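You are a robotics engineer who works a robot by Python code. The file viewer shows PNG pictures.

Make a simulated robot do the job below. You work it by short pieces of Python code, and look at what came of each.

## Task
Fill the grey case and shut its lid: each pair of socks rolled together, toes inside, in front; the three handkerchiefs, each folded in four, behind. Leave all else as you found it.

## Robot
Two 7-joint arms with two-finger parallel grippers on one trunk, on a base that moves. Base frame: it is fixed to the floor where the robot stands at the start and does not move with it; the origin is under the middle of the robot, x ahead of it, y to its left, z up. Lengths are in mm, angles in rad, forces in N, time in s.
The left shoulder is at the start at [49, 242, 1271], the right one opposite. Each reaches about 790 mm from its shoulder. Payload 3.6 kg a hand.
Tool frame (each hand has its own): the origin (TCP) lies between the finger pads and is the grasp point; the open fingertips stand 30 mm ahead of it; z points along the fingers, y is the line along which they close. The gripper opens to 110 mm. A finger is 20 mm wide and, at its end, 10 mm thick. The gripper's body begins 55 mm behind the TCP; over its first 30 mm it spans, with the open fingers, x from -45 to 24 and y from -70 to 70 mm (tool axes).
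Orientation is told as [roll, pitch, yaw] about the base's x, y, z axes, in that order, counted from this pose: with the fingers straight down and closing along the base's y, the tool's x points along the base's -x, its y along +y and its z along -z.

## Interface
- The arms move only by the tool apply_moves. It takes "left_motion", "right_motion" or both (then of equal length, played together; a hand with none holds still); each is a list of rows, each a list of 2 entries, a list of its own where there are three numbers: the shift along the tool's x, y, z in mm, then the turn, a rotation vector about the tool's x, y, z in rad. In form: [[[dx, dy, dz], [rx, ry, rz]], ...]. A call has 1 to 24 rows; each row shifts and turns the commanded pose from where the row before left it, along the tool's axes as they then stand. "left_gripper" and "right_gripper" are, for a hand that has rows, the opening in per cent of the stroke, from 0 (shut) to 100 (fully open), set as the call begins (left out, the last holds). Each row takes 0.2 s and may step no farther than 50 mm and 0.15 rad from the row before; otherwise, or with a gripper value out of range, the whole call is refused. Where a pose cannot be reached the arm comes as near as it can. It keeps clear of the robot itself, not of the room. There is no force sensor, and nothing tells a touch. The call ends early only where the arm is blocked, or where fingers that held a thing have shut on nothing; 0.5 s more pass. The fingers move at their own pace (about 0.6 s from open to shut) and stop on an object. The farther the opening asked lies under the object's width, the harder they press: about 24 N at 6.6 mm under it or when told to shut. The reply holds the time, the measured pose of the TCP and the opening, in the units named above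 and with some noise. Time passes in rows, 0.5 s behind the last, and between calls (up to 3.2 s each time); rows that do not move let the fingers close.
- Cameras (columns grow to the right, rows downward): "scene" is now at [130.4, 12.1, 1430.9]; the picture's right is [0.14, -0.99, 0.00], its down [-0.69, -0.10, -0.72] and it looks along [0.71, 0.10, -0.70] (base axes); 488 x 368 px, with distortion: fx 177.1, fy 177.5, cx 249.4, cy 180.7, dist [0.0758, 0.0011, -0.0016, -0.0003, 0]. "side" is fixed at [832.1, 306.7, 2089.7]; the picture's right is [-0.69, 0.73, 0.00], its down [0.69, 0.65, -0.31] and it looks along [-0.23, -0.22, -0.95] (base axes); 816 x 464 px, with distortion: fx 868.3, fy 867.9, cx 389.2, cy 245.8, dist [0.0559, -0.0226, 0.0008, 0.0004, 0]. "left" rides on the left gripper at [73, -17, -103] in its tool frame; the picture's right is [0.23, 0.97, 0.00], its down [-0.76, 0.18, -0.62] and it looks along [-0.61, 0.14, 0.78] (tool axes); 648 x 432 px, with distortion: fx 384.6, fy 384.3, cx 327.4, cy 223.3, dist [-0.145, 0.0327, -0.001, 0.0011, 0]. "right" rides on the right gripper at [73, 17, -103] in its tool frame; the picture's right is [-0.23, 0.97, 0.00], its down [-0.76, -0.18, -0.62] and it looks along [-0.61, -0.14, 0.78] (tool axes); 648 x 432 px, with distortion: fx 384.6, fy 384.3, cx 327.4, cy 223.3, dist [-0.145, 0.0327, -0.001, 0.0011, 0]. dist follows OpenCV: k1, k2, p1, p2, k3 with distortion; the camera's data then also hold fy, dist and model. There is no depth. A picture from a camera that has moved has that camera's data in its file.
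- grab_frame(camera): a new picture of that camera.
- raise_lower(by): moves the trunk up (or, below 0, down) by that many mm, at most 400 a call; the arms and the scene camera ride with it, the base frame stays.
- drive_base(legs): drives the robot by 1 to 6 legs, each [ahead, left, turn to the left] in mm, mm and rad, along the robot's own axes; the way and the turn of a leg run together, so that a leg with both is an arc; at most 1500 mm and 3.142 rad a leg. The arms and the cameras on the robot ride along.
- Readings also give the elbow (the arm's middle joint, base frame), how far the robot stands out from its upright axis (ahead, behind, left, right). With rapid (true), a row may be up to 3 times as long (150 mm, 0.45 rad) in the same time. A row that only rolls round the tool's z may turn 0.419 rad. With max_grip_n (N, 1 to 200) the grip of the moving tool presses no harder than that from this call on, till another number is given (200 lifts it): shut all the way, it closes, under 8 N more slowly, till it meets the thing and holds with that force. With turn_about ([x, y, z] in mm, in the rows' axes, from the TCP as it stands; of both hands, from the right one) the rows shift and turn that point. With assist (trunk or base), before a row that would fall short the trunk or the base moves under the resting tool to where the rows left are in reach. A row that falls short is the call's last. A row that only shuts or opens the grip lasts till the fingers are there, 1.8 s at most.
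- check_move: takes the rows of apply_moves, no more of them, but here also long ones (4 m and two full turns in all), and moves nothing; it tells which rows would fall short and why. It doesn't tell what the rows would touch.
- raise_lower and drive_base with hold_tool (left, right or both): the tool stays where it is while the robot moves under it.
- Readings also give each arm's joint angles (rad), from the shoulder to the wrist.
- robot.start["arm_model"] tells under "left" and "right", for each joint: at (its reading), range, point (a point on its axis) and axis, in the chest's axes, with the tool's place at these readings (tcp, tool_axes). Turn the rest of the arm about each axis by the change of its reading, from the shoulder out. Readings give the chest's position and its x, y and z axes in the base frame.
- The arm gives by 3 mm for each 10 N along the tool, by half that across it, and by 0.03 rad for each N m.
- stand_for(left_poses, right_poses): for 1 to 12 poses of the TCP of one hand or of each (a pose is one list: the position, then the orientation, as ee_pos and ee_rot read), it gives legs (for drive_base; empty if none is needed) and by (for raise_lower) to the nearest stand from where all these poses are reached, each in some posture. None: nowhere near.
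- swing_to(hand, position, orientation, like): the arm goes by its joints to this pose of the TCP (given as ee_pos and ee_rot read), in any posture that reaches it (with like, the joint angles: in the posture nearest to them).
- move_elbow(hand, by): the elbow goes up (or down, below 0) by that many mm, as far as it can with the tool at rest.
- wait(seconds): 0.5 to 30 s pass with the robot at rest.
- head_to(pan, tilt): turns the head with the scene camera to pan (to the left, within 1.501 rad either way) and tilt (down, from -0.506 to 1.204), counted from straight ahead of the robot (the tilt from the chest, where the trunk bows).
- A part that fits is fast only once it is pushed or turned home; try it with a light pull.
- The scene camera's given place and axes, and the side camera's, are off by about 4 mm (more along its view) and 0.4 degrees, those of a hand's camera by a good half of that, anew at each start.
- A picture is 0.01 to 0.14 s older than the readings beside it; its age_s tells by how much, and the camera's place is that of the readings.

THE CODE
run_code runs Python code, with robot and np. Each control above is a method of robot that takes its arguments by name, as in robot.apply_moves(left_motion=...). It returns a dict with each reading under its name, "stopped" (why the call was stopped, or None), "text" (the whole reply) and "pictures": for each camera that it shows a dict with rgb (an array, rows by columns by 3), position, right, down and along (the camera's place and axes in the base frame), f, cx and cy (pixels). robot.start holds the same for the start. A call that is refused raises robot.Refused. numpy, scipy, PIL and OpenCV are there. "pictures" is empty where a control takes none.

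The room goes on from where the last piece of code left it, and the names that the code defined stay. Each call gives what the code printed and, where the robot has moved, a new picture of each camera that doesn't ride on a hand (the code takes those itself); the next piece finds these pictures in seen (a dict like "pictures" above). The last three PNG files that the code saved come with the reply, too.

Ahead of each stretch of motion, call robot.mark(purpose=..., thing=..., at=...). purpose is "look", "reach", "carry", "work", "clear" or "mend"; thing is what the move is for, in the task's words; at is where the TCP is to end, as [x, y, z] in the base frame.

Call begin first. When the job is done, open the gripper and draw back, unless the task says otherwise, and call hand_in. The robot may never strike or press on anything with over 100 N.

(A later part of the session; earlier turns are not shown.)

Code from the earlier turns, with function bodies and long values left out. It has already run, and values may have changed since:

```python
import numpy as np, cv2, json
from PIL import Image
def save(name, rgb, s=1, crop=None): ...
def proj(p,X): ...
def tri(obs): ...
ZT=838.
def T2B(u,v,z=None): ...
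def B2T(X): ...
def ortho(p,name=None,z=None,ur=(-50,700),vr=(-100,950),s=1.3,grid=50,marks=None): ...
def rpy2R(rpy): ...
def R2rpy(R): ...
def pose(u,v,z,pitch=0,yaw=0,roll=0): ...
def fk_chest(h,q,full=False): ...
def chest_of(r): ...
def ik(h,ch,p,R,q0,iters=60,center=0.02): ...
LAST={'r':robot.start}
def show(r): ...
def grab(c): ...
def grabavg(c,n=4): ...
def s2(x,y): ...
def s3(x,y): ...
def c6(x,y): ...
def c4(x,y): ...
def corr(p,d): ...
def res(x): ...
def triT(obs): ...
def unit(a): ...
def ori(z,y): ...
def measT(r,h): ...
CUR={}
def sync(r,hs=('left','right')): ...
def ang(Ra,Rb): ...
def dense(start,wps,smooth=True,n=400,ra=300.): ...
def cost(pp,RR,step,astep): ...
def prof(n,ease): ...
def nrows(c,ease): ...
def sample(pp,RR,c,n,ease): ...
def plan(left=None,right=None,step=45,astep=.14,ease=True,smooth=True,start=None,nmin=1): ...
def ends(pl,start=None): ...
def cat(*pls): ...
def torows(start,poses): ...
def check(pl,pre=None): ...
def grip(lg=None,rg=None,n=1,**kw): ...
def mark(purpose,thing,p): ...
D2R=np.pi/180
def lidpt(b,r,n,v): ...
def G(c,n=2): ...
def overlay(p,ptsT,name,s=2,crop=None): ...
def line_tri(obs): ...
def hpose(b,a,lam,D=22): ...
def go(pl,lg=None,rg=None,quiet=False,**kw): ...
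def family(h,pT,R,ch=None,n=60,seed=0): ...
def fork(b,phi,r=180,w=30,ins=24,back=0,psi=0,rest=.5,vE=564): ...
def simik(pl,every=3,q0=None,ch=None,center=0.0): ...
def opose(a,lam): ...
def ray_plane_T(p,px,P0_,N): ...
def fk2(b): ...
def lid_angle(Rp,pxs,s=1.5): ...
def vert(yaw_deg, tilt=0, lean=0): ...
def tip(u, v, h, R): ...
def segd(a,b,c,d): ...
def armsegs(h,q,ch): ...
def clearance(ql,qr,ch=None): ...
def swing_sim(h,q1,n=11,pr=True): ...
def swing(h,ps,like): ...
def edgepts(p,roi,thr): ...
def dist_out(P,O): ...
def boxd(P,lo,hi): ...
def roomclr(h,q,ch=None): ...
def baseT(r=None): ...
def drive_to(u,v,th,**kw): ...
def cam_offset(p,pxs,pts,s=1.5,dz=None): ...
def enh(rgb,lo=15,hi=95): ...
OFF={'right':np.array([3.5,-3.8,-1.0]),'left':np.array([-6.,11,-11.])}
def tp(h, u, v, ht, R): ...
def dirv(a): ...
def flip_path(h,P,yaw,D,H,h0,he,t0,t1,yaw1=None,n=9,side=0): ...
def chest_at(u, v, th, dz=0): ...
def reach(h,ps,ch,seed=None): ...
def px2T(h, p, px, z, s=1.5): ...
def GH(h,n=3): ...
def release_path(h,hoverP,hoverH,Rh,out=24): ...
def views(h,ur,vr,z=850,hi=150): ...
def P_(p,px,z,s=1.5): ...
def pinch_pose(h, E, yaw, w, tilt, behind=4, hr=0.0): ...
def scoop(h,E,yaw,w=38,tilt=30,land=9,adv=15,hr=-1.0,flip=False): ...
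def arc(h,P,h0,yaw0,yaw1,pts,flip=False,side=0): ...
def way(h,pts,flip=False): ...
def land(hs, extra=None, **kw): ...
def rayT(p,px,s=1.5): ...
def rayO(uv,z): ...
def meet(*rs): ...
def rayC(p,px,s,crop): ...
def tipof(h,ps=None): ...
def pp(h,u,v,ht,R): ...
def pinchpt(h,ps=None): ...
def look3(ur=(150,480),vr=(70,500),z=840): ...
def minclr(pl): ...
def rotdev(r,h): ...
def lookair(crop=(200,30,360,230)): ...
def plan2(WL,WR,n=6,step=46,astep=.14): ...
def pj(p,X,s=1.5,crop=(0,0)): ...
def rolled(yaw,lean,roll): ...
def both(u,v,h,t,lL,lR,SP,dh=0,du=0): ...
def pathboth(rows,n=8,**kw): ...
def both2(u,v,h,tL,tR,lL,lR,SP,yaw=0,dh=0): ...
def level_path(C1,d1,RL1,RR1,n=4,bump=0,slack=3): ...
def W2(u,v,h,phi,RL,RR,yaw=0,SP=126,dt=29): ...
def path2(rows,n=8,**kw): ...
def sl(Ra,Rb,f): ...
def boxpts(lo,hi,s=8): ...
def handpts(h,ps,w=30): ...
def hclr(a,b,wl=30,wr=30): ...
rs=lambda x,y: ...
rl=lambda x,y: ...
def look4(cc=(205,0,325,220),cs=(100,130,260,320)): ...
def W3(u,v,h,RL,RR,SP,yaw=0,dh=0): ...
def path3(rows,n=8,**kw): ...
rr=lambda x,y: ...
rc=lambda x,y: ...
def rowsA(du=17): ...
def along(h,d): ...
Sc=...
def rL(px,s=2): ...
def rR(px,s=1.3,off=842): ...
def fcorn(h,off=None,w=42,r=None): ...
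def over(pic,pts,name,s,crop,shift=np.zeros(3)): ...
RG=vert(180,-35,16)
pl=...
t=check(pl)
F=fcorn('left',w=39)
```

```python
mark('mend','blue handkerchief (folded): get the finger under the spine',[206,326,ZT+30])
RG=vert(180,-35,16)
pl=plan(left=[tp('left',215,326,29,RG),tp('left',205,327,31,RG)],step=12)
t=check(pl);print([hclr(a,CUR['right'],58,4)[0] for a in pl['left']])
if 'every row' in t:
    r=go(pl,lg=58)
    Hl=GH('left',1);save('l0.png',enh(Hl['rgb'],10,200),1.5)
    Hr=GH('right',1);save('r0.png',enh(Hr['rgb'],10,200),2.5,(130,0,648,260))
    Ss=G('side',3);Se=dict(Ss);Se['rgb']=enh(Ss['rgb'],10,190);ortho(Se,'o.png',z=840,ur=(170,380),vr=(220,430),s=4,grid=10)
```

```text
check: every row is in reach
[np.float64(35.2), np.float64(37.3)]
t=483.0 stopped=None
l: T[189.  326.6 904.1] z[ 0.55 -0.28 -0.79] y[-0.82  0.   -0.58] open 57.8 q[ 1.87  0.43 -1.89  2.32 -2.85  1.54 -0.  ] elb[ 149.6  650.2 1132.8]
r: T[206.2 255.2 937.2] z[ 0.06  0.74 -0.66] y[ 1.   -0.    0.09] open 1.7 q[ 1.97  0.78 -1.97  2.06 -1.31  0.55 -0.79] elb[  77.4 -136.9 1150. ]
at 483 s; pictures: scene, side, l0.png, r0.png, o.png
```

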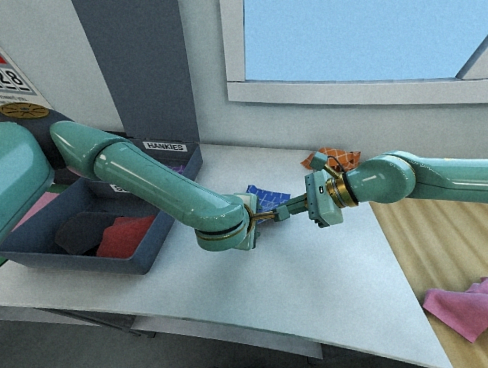

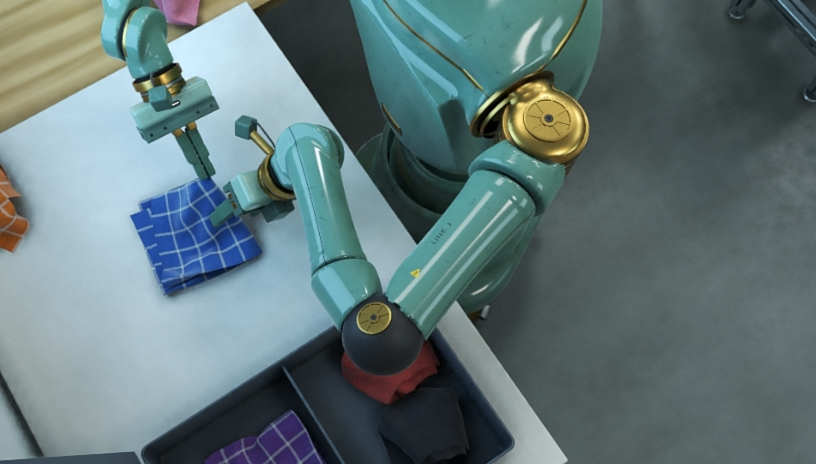

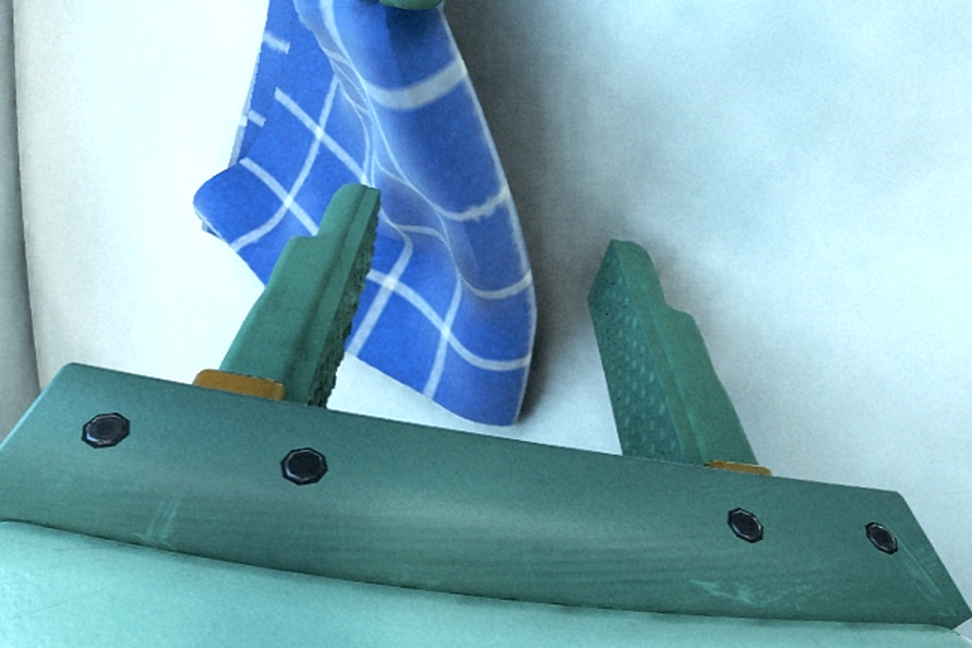

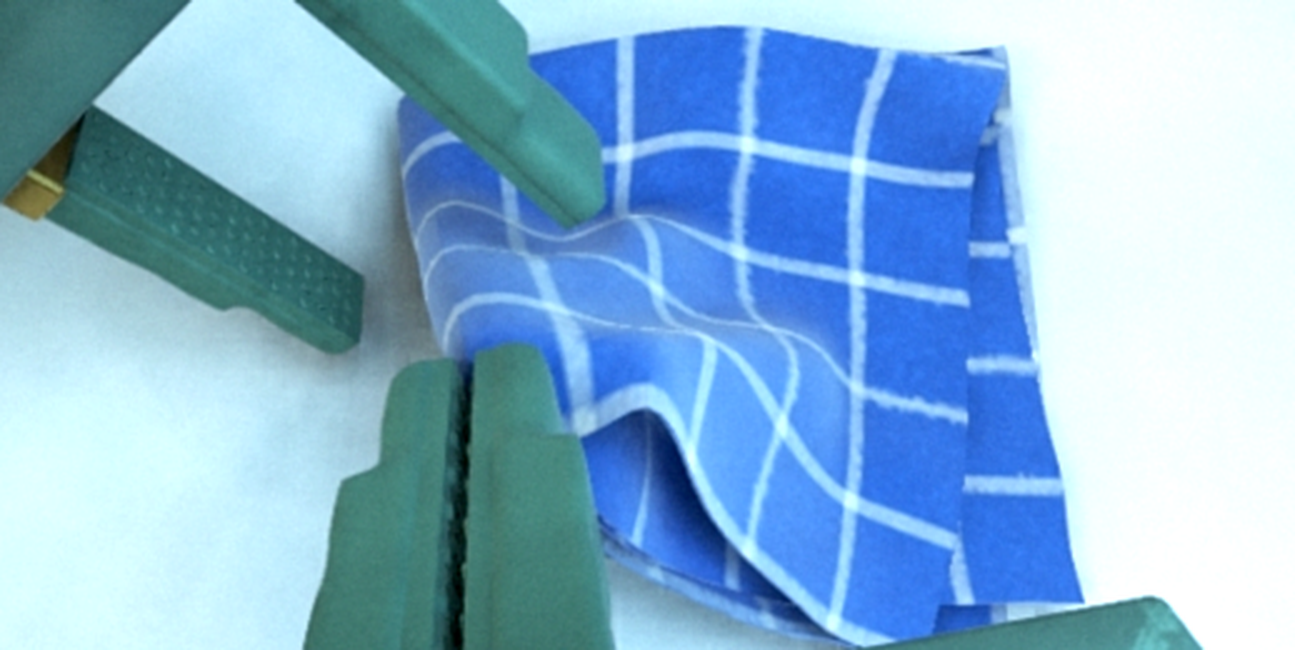

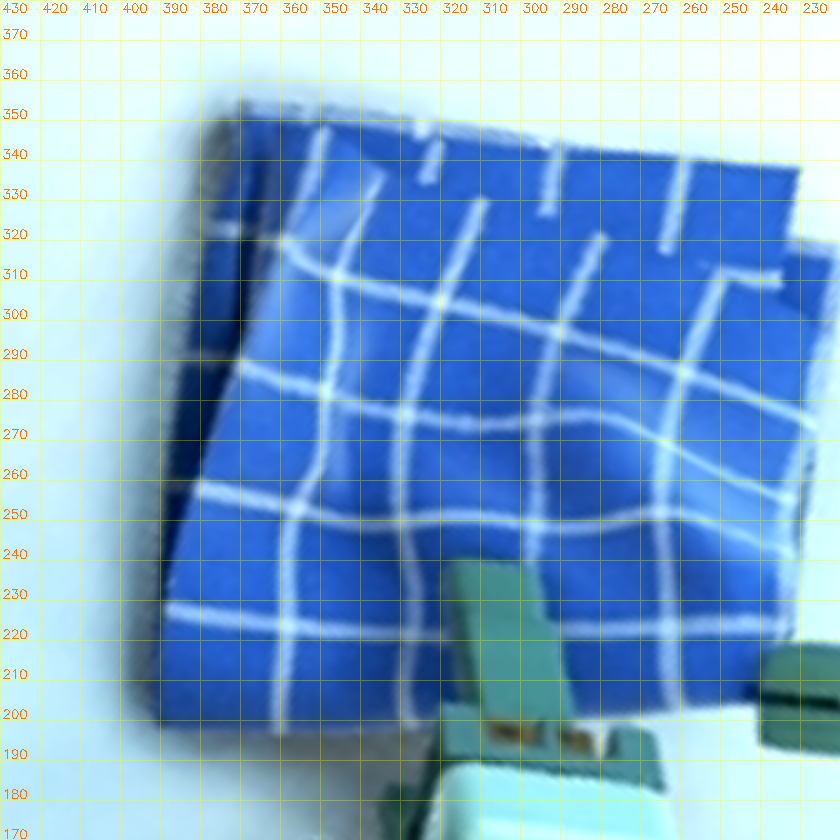

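```python
for n,a,b in [('end',(515,423),(198,391)),('sp1',(530,357),(197,360)),('sp2',(530,280),(199,328)),('sp3',(508,190),(201,296)),('sp4',(462,65),(203,262)),
   ('l1-1',(447,330),(224,358)),('l1-2',(452,262),(221,327)),('l1-3',(432,205),(222,297)),('l2-1',(388,283),(253,356)),('l2-2',(408,235),(249,330)),('l4-1',(288,200),(311,346)),('l4-2',(318,130),(304,320))]:
    print(n,meet(rL(a,1.5),rayO(b,840)))
```

```text
end (array([195.8, 391.1,  -0.6]), [2.3, 2.3])
sp1 (array([194.4, 363.9,   7.5]), [3.4, 3.4])
sp2 (array([196.1, 338.1,  19.4]), [4.7, 4.7])
sp3 (array([199.2, 314.8,  35.9]), [5.2, 5.2])
sp4 (array([203.4, 291.4,  55.1]), [5.0, 5.0])
l1-1 (array([221.2, 364.4,  11.7]), [4.0, 4.0])
l1-2 (array([218. , 339.4,  22.9]), [5.1, 5.1])
l1-3 (array([218. , 320.4,  40.1]), [8.2, 8.2])
l2-1 (array([250.4, 360.3,   5.7]), [3.8, 3.8])
l2-2 (array([244.6, 339. ,  10.5]), [6.9, 6.9])
l4-1 (array([309.4, 347.9,  -0.8]), [3.2, 3.2])
l4-2 (array([302.8, 319.9,  -5.8]), [3.2, 3.2])
at 483 s; pictures: none, as the robot has not moved
```

```python
mark('reach','blue handkerchief (folded): all four layers',[240,321,ZT+25])
pl=plan(left=[tp('left',212,323,25.8,RG),tp('left',226,321,25.5,RG),tp('left',240,321,25.5,RG)],step=14)
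t=check(pl);print([hclr(a,CUR['right'],58,4)[0] for a in pl['left']])
if 'every row' in t and min(hclr(a,CUR['right'],58,4)[0] for a in pl['left'])>18:
    r=go(pl)
    Hl=GH('left',1);save('l0.png',enh(Hl['rgb'],10,200),1.5)
    Hr=GH('right',1);save('r0.png',enh(Hr['rgb'],10,200),2.5,(130,0,648,260))
    Ss=G('side',3);Se=dict(Ss);Se['rgb']=enh(Ss['rgb'],10,190);ortho(Se,'o.png',z=840,ur=(170,380),vr=(220,430),s=4,grid=10)
```

```text
check: every row is in reach
[np.float64(33.6), np.float64(30.8), np.float64(30.6), np.float64(30.5)]
t=484.2 stopped=None
l: T[224.1 320.9 898.2] z[ 0.55 -0.28 -0.79] y[-0.82 -0.   -0.57] open 57.8 q[ 1.84  0.43 -1.87  2.19 -2.8   1.44 -0.07] elb[ 149.6  650.9 1125. ]
r: T[206.2 255.3 937.2] z[ 0.06  0.74 -0.66] y[ 1.   -0.    0.09] open 1.7 q[ 1.97  0.78 -1.97  2.06 -1.31  0.55 -0.79] elb[  77.4 -136.9 1150. ]
at 484 s; pictures: scene, side, l0.png, r0.png, o.png
```

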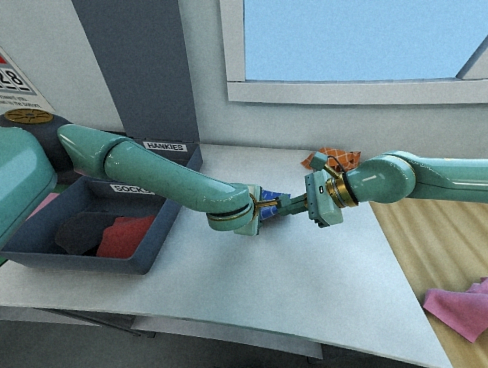

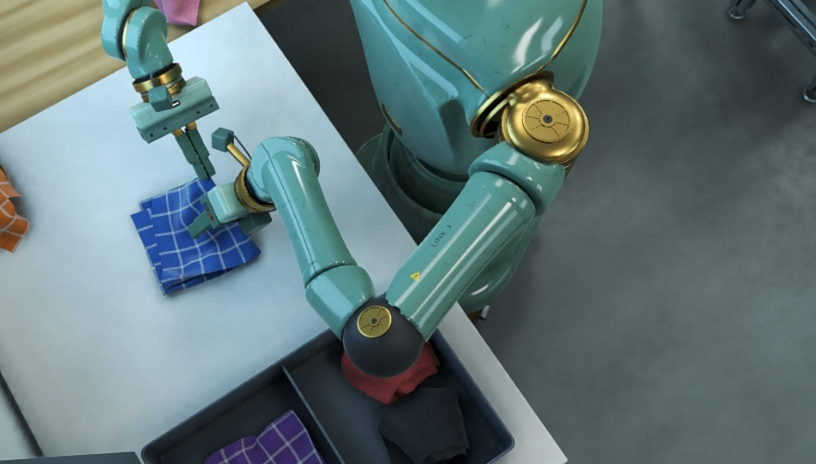

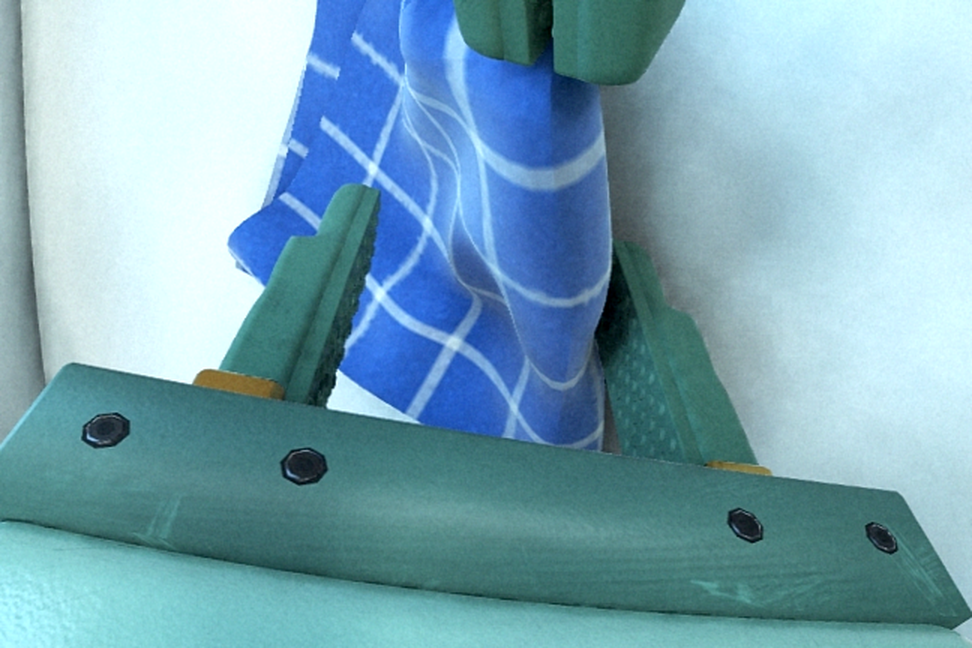

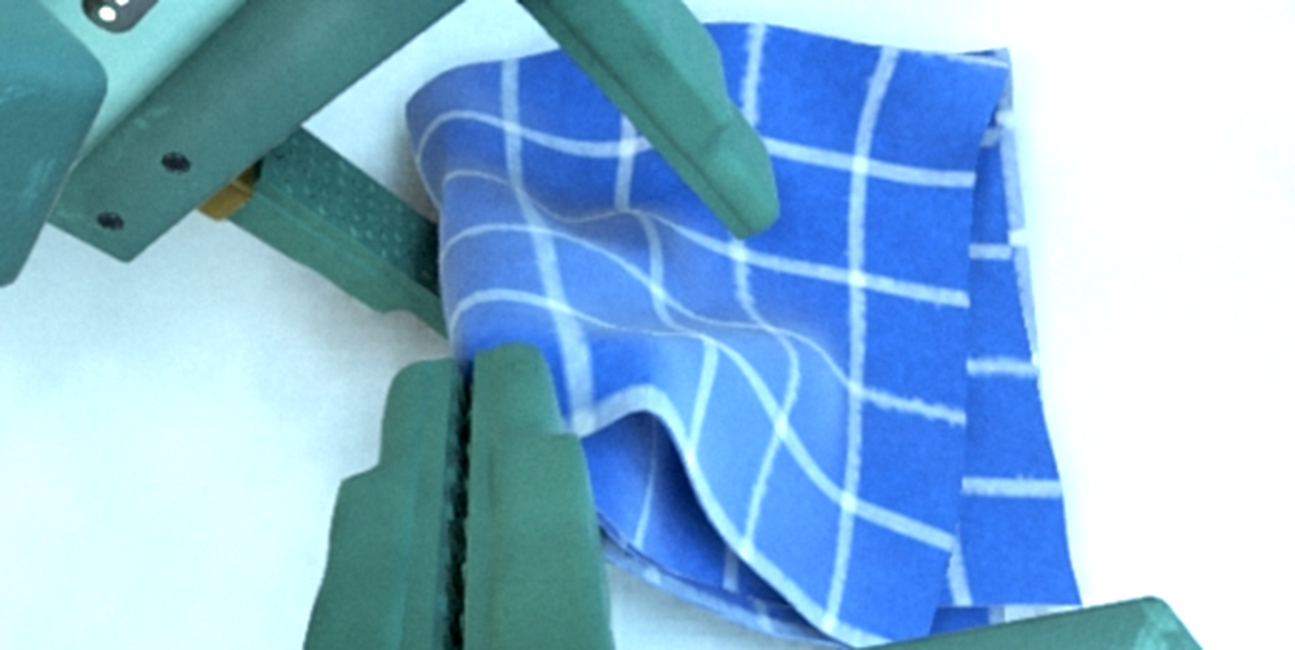

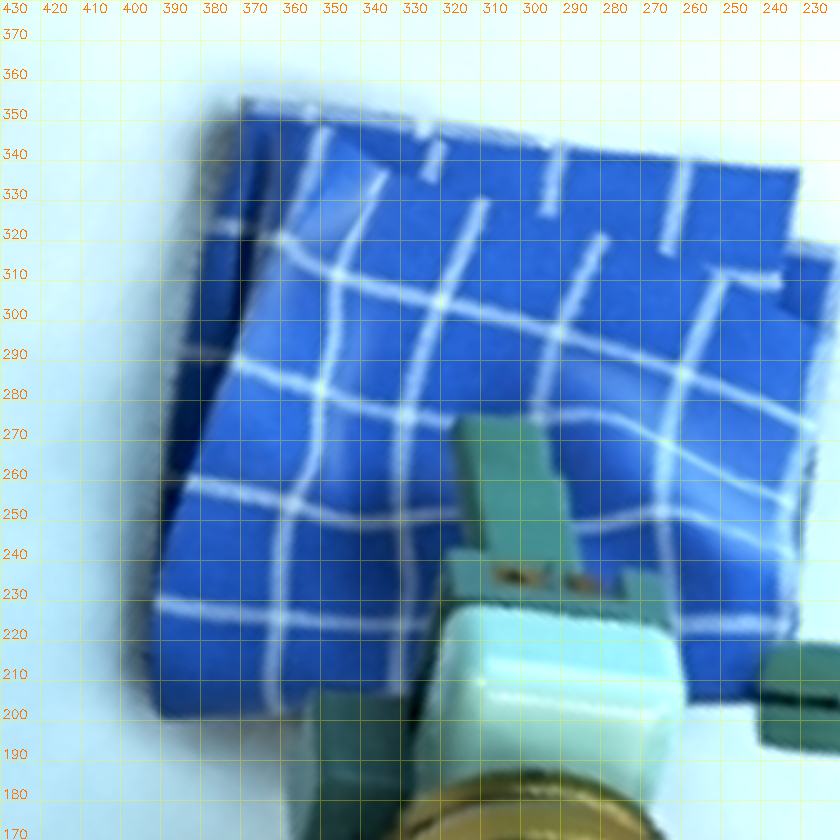

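```python
pl={'left':[tp('left',238,321,25,RG)]*2,'right':[tp('right',217,275,74,vert(0,5,48))]*2}
r=go(pl,lg=0)
Hl=GH('left',1);save('l0.png',enh(Hl['rgb'],10,200),1.5)
Hr=GH('right',1);save('r0.png',enh(Hr['rgb'],10,200),2.5,(130,0,648,260))
Ss=G('side',3);Se=dict(Ss);Se['rgb']=enh(Ss['rgb'],10,190);ortho(Se,'o.png',z=840,ur=(170,380),vr=(220,430),s=4,grid=10)
```

```text
t=485.1 stopped=None
l: T[222.4 320.3 898.2] z[ 0.55 -0.28 -0.79] y[-0.82  0.   -0.57] open 2.8 q[ 1.84  0.43 -1.87  2.2  -2.8   1.45 -0.07] elb[ 149.6  650.2 1125. ]
r: T[209.9 256.9 933.4] z[ 0.06  0.74 -0.66] y[ 1.   -0.    0.09] open 1.7 q[ 1.96  0.77 -1.97  2.05 -1.31  0.55 -0.81] elb[  79.9 -134.2 1147. ]
at 485 s; pictures: scene, side, l0.png, r0.png, o.png
```

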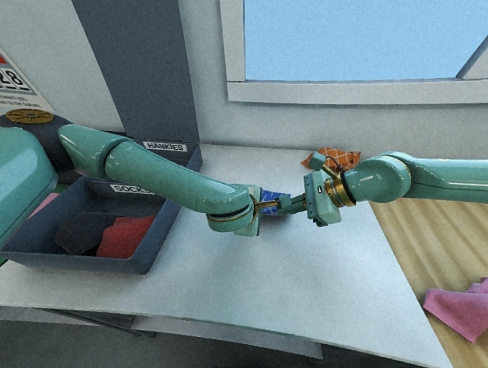

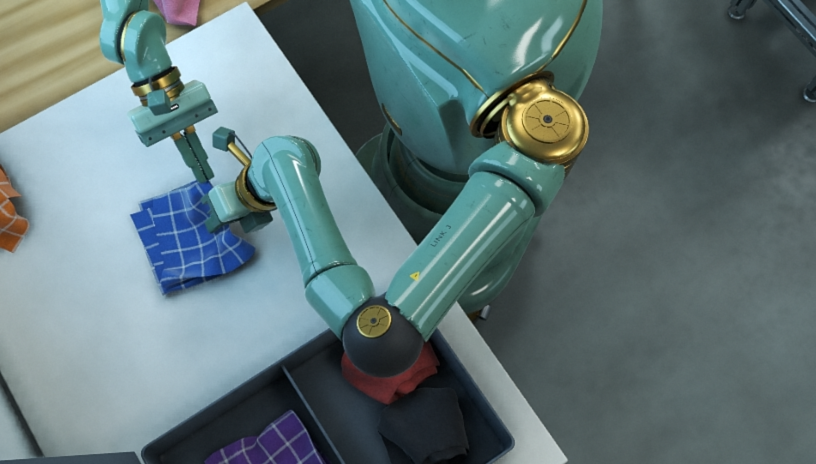

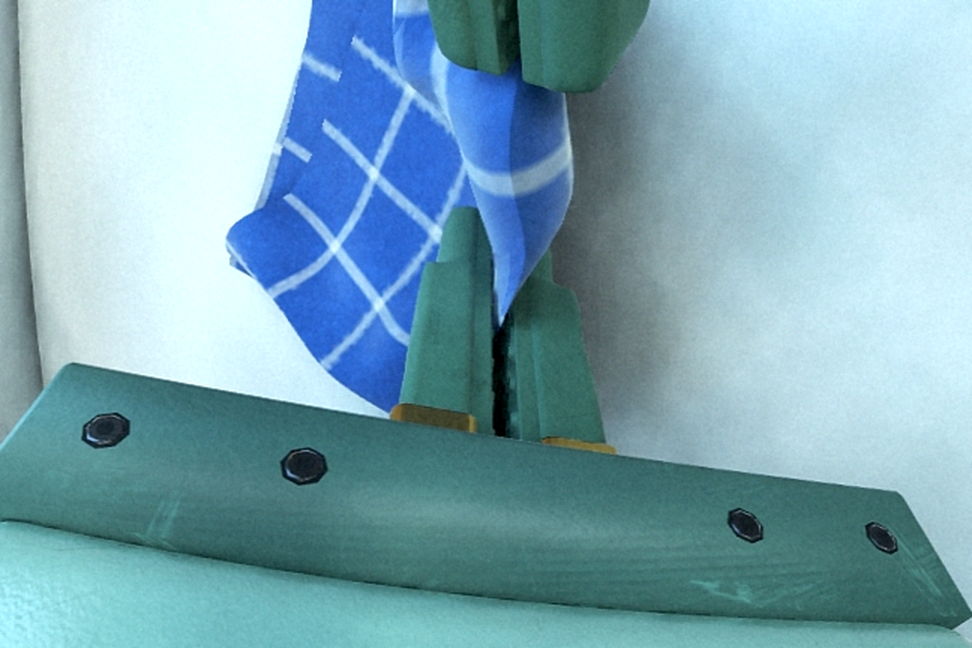

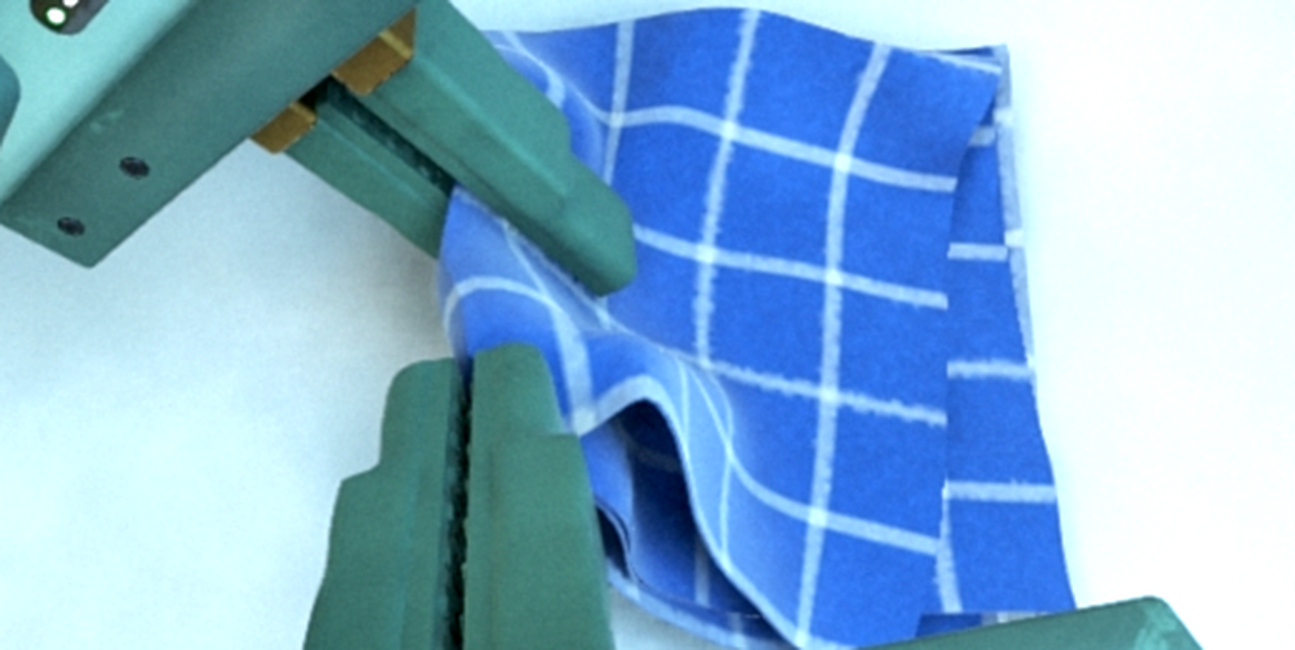

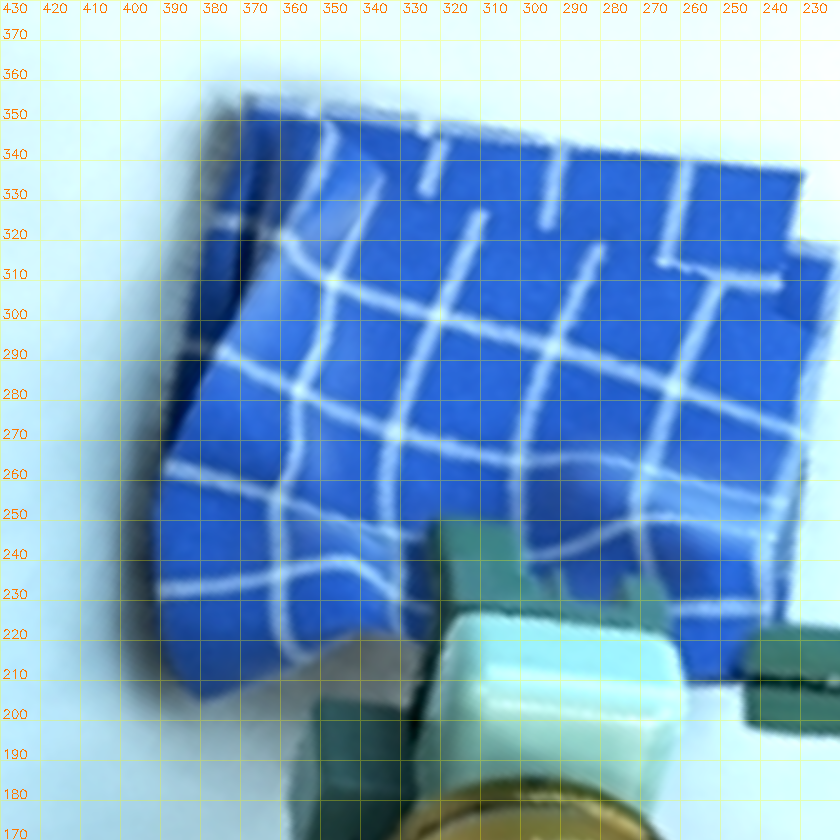

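```python
mark('clear','blue handkerchief (folded)',[225,225,ZT+115])
grip(rg=24,quiet=True)
b=along('right',42)
pl=plan(right=[b],step=30)
r=go(pl,quiet=True)
pl=plan(left=[tp('left',252,326,62,vert(181,-24,12)),tp('left',280,345,135,vert(186,-8,8)),tp('left',300,400,215,vert(205,0,6))],
        right=[tp('right',270,200,135,vert(-8,8,38)),tp('right',350,170,140,vert(-25,16,30))],step=40)
t=check(pl);print([hclr(a,b,4,24)[0] for a,b in zip(pl['left'],pl['right'])]);simik(pl,3)
```

```text
dev right [-2.4 -0.1  0.7] 0.005
check: every row is in reach
[np.float64(44.4), np.float64(56.7), np.float64(56.6), np.float64(54.3), np.float64(58.8), np.float64(76.3), np.float64(105.2), np.float64(121.0)]
l 0 [228. 321. 912.] [ 1.87  0.43 -1.83  2.15 -2.64  1.44 -0.14] err 0.0 0.0 elb [ 149.  649. 1137.]
l 3 [268. 334. 997.] [ 2.05  0.39 -1.69  1.77 -2.    1.59 -0.57] err 0.0 0.0 elb [ 144.  638. 1192.]
l 6 [ 296.  382. 1082.] [ 2.2   0.41 -1.69  1.48 -1.8   1.87 -0.7 ] err 0.0 0.0 elb [ 128.  642. 1235.]
l 7 [ 299.  394. 1095.] [ 2.23  0.42 -1.69  1.45 -1.79  1.92 -0.71] err 0.0 0.0 elb [ 124.  645. 1241.]
r 0 [219. 217. 970.] [ 2.05  0.88 -1.95  2.05 -1.24  0.7  -0.92] err 0.0 0.0 elb [  53. -160. 1165.]
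r 3 [272. 181. 999.] [ 2.23  0.83 -2.04  1.94 -1.38  0.82 -0.74] err 0.0 0.0 elb [  51. -149. 1206.]
r 6 [ 325.  164. 1004.] [ 2.33  0.7  -2.15  1.85 -1.6   0.82 -0.41] err 0.0 0.0 elb [  64. -120. 1235.]
r 7 [ 334.  163. 1004.] [ 2.33  0.67 -2.16  1.83 -1.63  0.82 -0.35] err 0.0 0.0 elb [  68. -113. 1239.]
at 487 s; pictures: scene, side
```

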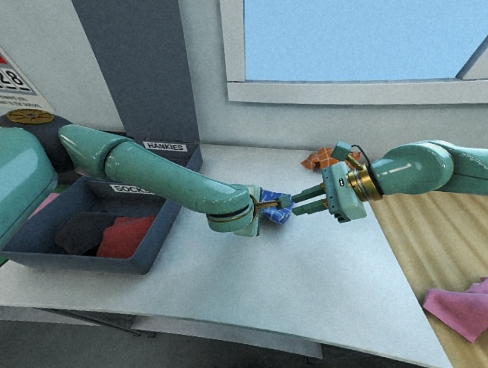

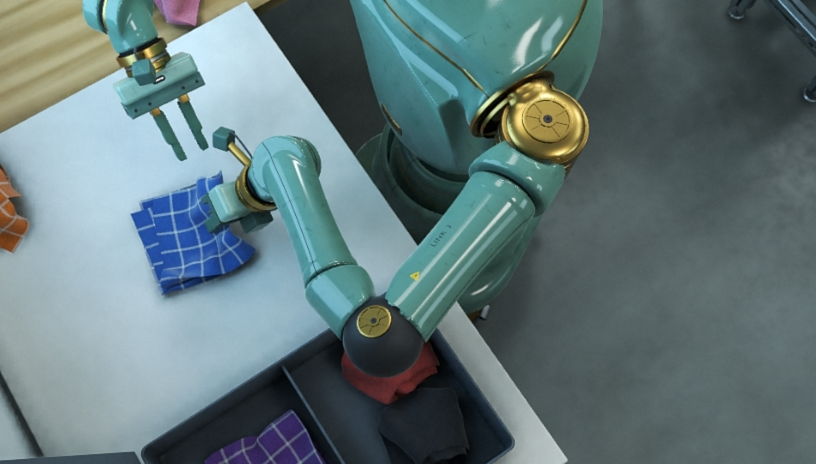

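```python
mark('carry','blue handkerchief (folded) to the HANKIES compartment',[353,690,ZT+30])
r=go(pl)
look4(cc=(170,90,290,250),cs=(100,180,300,380))
```

```text
t=489.2 stopped=None
l: T[ 298.4  393.5 1094.7] z[ 0.04 -0.1  -0.99] y[-0.91 -0.42  0.  ] open 2.8 q[ 2.21  0.42 -1.67  1.45 -1.81  1.93 -0.71] elb[ 126.   646.3 1238. ]
r: T[ 332.   162.9 1004.4] z[ 0.43  0.35 -0.83] y[ 0.87 -0.41  0.28] open 23.8 q[ 2.34  0.68 -2.16  1.84 -1.64  0.82 -0.34] elb[  66.5 -113.9 1239. ]
at 491 s; pictures: scene, side, r.png, c.png, l.png
```

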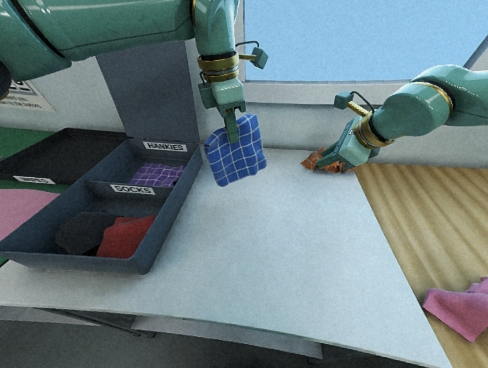

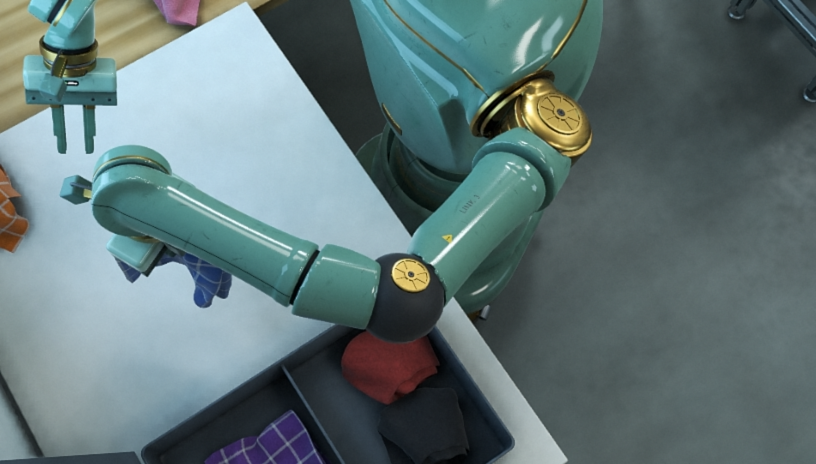

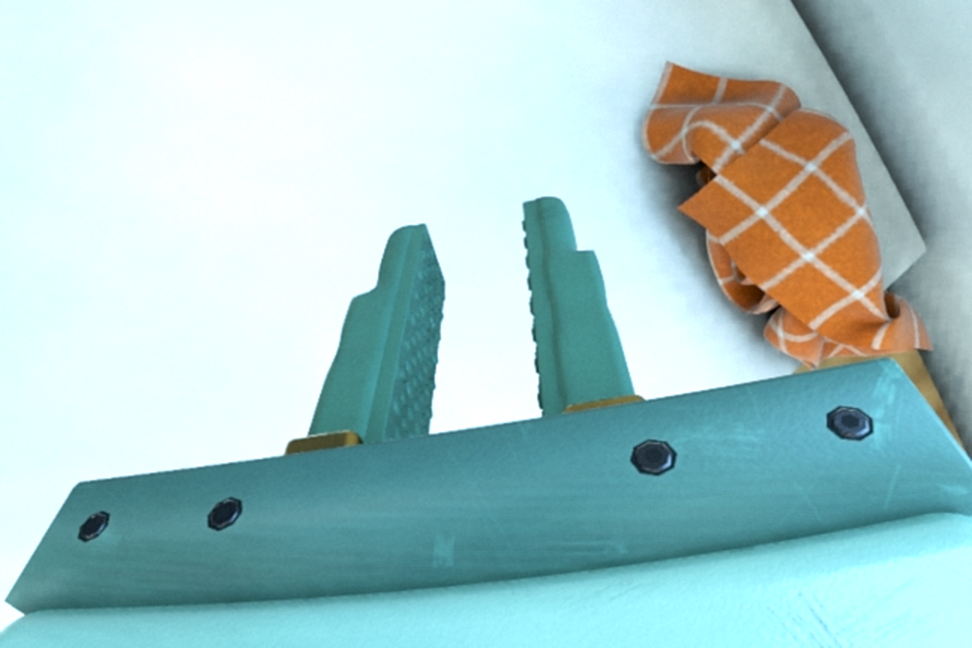

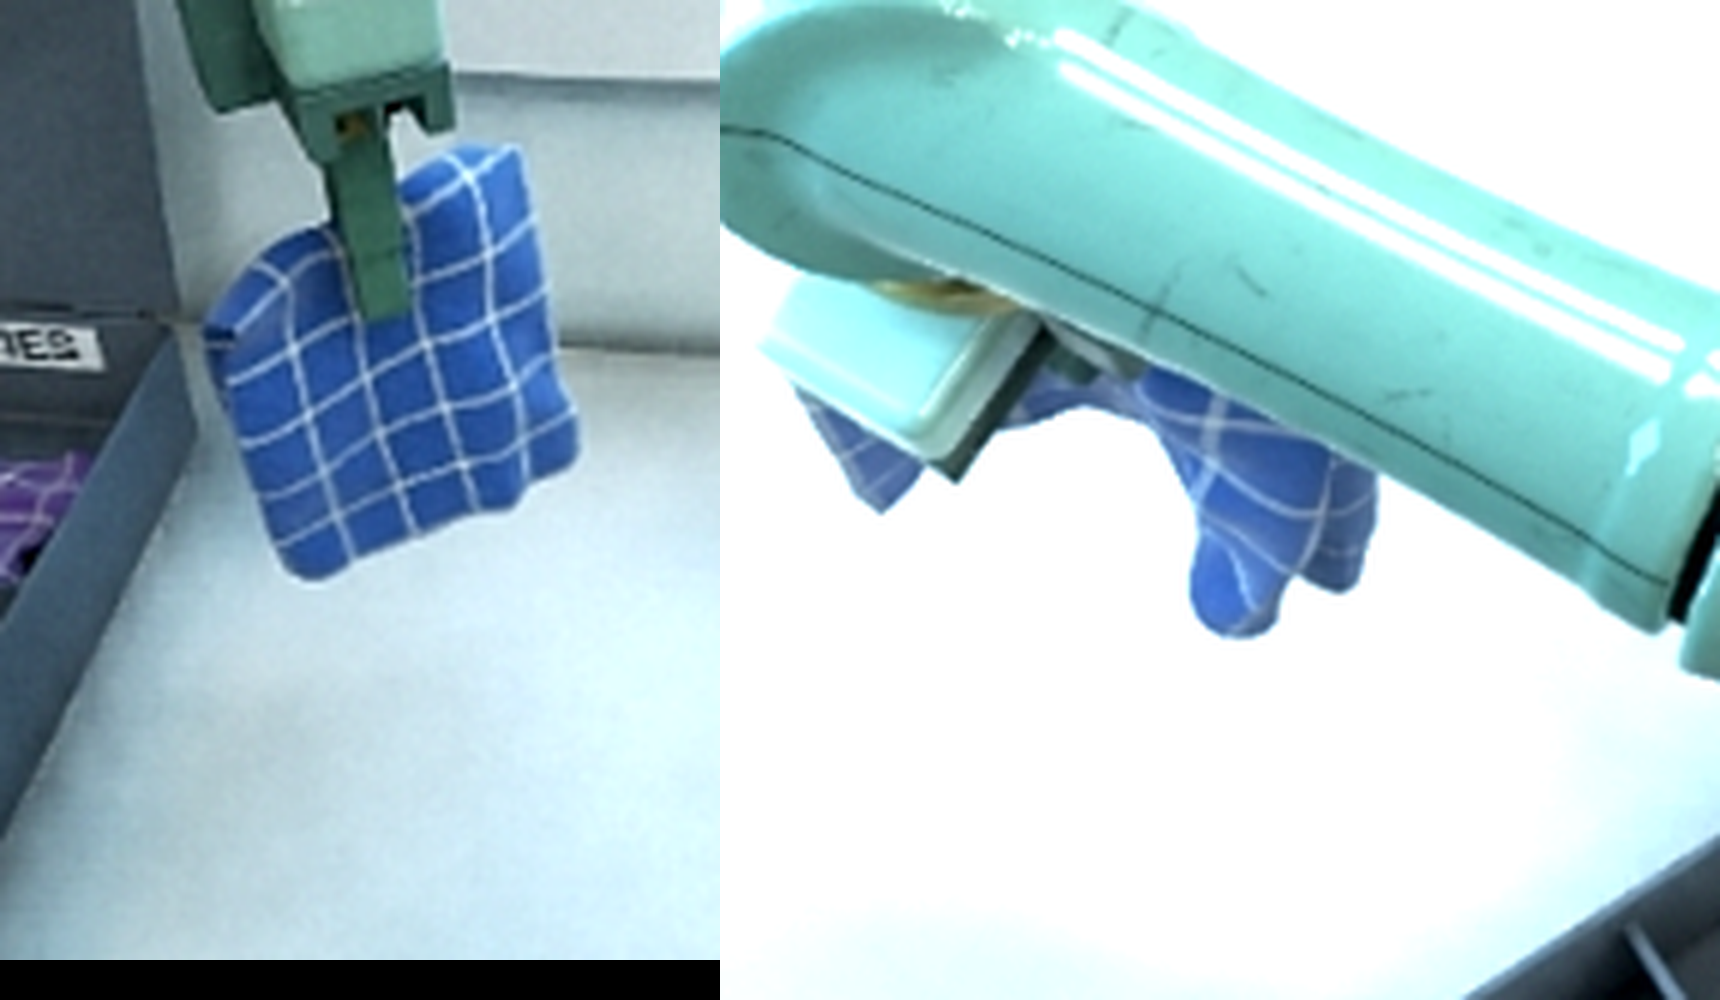

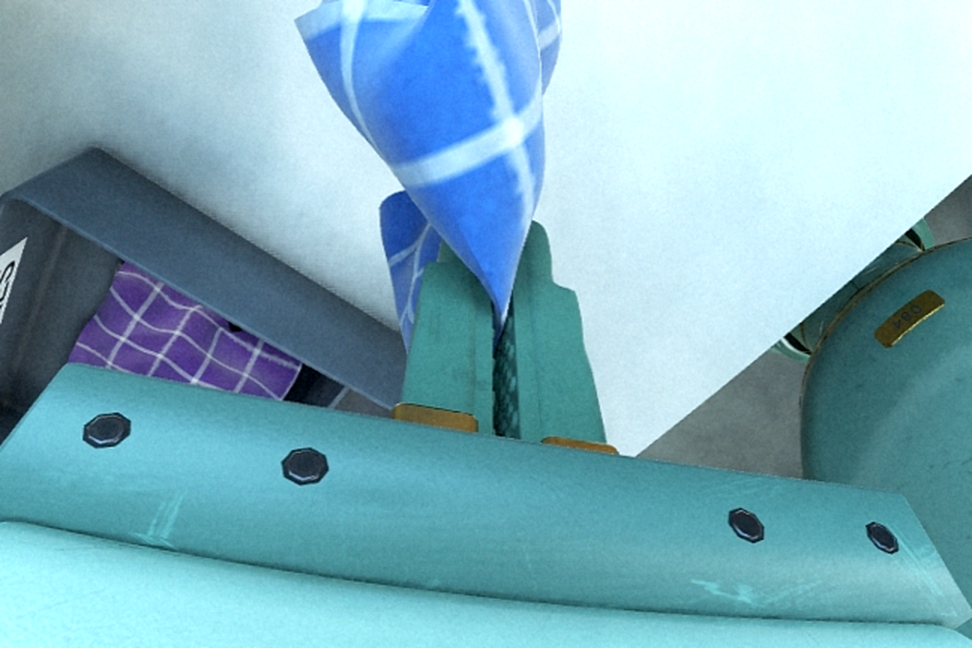

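```python
p,R=measT(LAST['r'],'left');T0=p+30*R[:,2]+OFF['left']
def onplane(ry,P0,n):
    o,d=ry;t=((P0-o)@n)/(d@n);return o+t*d
for n,px in [('tip',(385,320)),('spineL',(205,325)),('spineR',(520,146)),('hemL',(295,575)),('hem2',(415,536)),('hem3',(480,510)),('hemR',(578,462)),('mid L',(232,385)),('x1',(303,358)),('x4',(488,250))]:
    X=onplane(rc(*px),T0+6*R[:,1],R[:,1]);print(n,(X-[0,0,ZT]).round(),'tool',(R.T@(X-T0)).round())
for n,a,b in [('hemL',(295,575),(1345,590)),('spineL',(205,325),(1240,635))]:
    X,e=meet(rc(*a),rs(*b));print(n,X,e,(R.T@(X+[0,0,ZT]-T0)).round())
Hr_or1=Hr
```

```text
tip [294. 399. 215.] tool [-2.  6. -0.]
spineL [265. 460. 226.] tool [-68.   6. -18.]
spineR [317. 349. 276.] tool [ 59.   6. -55.]
hemL [272. 446.  88.] tool [-67.   6. 120.]
hem2 [296. 393.  96.] tool [ -8.   6. 119.]
hem3 [310. 363. 103.] tool [ 25.   6. 115.]
hemR [330. 319. 120.] tool [ 76.   6. 104.]
mid L [267. 455. 198.] tool [-66.   6.  10.]
x1 [279. 429. 204.] tool [-36.   6.   7.]
x4 [311. 360. 237.] tool [ 43.   6. -18.]
hemL [280.  448.4  79.7] [0.4, 0.4] [-67.  -3. 129.]
spineL [307.1 480.5 196.4] [2.2, 2.2] [-72. -41.  11.]
at 491 s; pictures: none, as the robot has not moved
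```

```python
o,d=rl(295,20);X,e=meet((o+OFF['left'],d),rs(880,512));print(X,e,(R.T@(X+[0,0,ZT]-T0)).round())
OFF['left']=np.array([-7,10,-10.5])
def caseclr(pose,w=4):
    P=handpts('left',pose,w);u,v,h=P[:,0],P[:,1],P[:,2]-ZT
    def box(a,b,c,d,top):
        du=np.maximum(np.maximum(a-u,u-b),0);dv=np.maximum(np.maximum(c-v,v-d),0);dh=np.maximum(h-top,0);return np.sqrt(du**2+dv**2+dh**2).min()
    n=np.array([-np.cos(14*D2R),np.sin(14*D2R)]);dl=((u-470)*n[0]+(h-86)*n[1])[(h>80)&(v>555)]
    return dict(R=round(box(57,475,565,570,86)),L=round(box(57,475,828,833,86)),D=round(box(259,265,565,833,76)),B=round(box(470,475,565,833,86)),lid=round(dl.min()) if len(dl) else None)
W1=[tp('left',330,520,250,vert(232,0,4)),tp('left',350,660,250,vert(258,-4,3)),tp('left',358,745,205,vert(268,-7,0)),tp('left',360,790,150,vert(270,-8,-2))]
pl=plan(left=W1,step=45)
check(pl);simik(pl,3)
for a in pl['left']:print(tipof('left',a).round(),caseclr(a))
W2_=[tp('left',360,789,122,vert(270,-9,-2)),tp('left',361,761,103,vert(270,-12,-2)),tp('left',362,730,76,vert(270,-17,-1)),tp('left',363,706,48,vert(270,-21,0)),tp('left',363,692,28,vert(270,-23,0))]
pl2=plan(left=W2_,step=22,start={'left':pl['left'][-1]})
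for a in pl2['left']:print(tipof('left',a).round(),caseclr(a,28))
check({'left':pl['left']+pl2['left']})
```

```text
[370.4 396.8 177.3] [2.9, 2.9] [ 28. -63.  41.]
check: every row is in reach
l 0 [ 306.  412. 1103.] [ 2.23  0.44 -1.69  1.42 -1.82  1.96 -0.7 ] err 0.0 0.0 elb [ 121.  653. 1242.]
l 3 [ 335.  511. 1128.] [ 2.31  0.57 -1.79  1.3  -1.88  2.08 -0.63] err 0.0 0.0 elb [  99.  689. 1253.]
l 6 [ 353.  629. 1128.] [ 2.36  0.69 -1.92  1.18 -1.99  2.14 -0.56] err 0.0 0.0 elb [  78.  724. 1250.]
l 9 [ 365.  737. 1078.] [ 2.28  0.75 -2.03  0.97 -2.06  2.11 -0.59] err 0.0 0.0 elb [  80.  738. 1224.]
l 11 [ 368.  776. 1028.] [ 2.17  0.77 -2.03  0.89 -2.05  2.02 -0.6 ] err 0.0 0.0 elb [  86.  744. 1197.]
[300. 419. 225.] {'R': 190, 'L': 394, 'D': 202, 'B': 251, 'lid': None}
[312. 451. 237.] {'R': 180, 'L': 374, 'D': 195, 'B': 237, 'lid': None}
[322. 485. 246.] {'R': 172, 'L': 353, 'D': 191, 'B': 223, 'lid': 177}
[330. 520. 250.] {'R': 166, 'L': 331, 'D': 187, 'B': 211, 'lid': 141}
[337. 558. 250.] {'R': 163, 'L': 302, 'D': 183, 'B': 203, 'lid': 129}
[343. 600. 250.] {'R': 165, 'L': 269, 'D': 184, 'B': 200, 'lid': 98}
[348. 640. 250.] {'R': 173, 'L': 239, 'D': 186, 'B': 198, 'lid': 93}
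[352. 680. 246.] {'R': 187, 'L': 209, 'D': 185, 'B': 193, 'lid': 88}
[356. 718. 226.] {'R': 194, 'L': 171, 'D': 169, 'B': 174, 'lid': 77}
[358. 751. 200.] {'R': 203, 'L': 132, 'D': 148, 'B': 152, 'lid': 67}
[360. 779. 168.] {'R': 202, 'L': 91, 'D': 124, 'B': 128, 'lid': 55}
[360. 790. 150.] {'R': 196, 'L': 70, 'D': 112, 'B': 118, 'lid': 49}
[360. 790. 137.] {'R': 186, 'L': 56, 'D': 103, 'B': 111, 'lid': 45}
[360. 786. 117.] {'R': 168, 'L': 39, 'D': 93, 'B': 103, 'lid': 40}
[361. 769. 107.] {'R': 145, 'L': 44, 'D': 90, 'B': 101, 'lid': 37}
[361. 752.  96.] {'R': 121, 'L': 55, 'D': 88, 'B': 99, 'lid': 34}
[362. 737.  83.] {'R': 97, 'L': 68, 'D': 87, 'B': 98, 'lid': 32}
[362. 723.  68.] {'R': 73, 'L': 82, 'D': 74, 'B': 92, 'lid': 28}
[363. 710.  53.] {'R': 50, 'L': 96, 'D': 62, 'B': 77, 'lid': 25}
[363. 698.  37.] {'R': 30, 'L': 108, 'D': 55, 'B': 59, 'lid': 21}
[363. 692.  28.] {'R': 20, 'L': 114, 'D': 53, 'B': 50, 'lid': 19}
check: every row is in reach
at 491 s; pictures: scene, side
```

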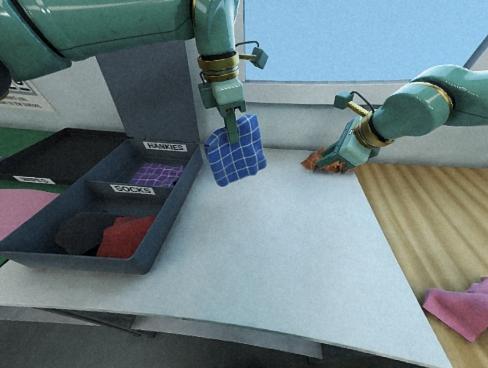

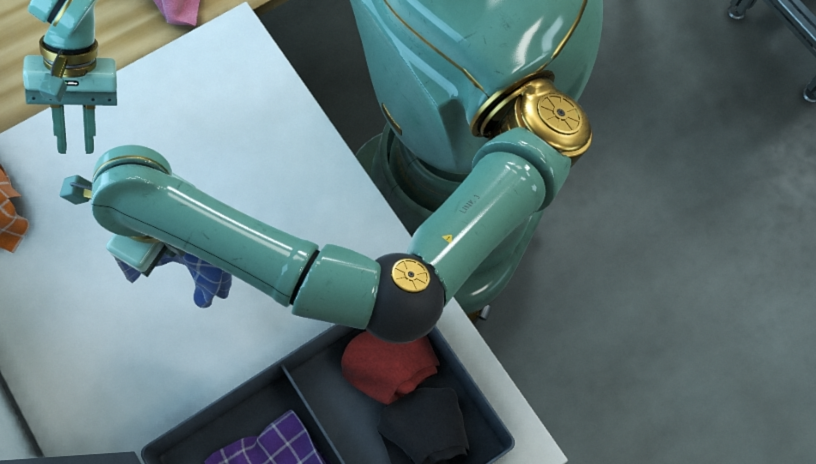

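```python
r=go(pl)
def lookcase(name='c.png'):
    global Ss,Sc,Hl
    Sc=G('scene',4);Ss=G('side',3);Hl=GH('left',1)
    a=Image.fromarray(enh(Sc['rgb'],5,170)).crop((90,100,230,220));a=a.resize((a.width*7,a.height*7),Image.LANCZOS)
    b=Image.fromarray(enh(Ss['rgb'],5,150)).crop((130,330,370,464));b=b.resize((b.width*4,b.height*4),Image.LANCZOS)
    im=Image.new('RGB',(a.width+b.width,max(a.height,b.height)));im.paste(a,(0,0));im.paste(b,(a.width,0));im.save(name)
    save('l.png',enh(Hl['rgb'],10,200),1.5)
lookcase()
```

```text
t=493.6 stopped=None
l: T[ 368.1  776.3 1027. ] z[-0.04  0.14 -0.99] y[ 0.   -0.99 -0.14] open 2.8 q[ 2.18  0.77 -2.04  0.89 -2.04  2.02 -0.6 ] elb[  85.   745.6 1198.1]
r: T[ 332.1  163.2 1004.5] z[ 0.43  0.35 -0.83] y[ 0.87 -0.41  0.28] open 23.8 q[ 2.34  0.68 -2.16  1.84 -1.64  0.82 -0.34] elb[  66.8 -114.7 1240. ]
at 495 s; pictures: scene, side, c.png, l.png
```

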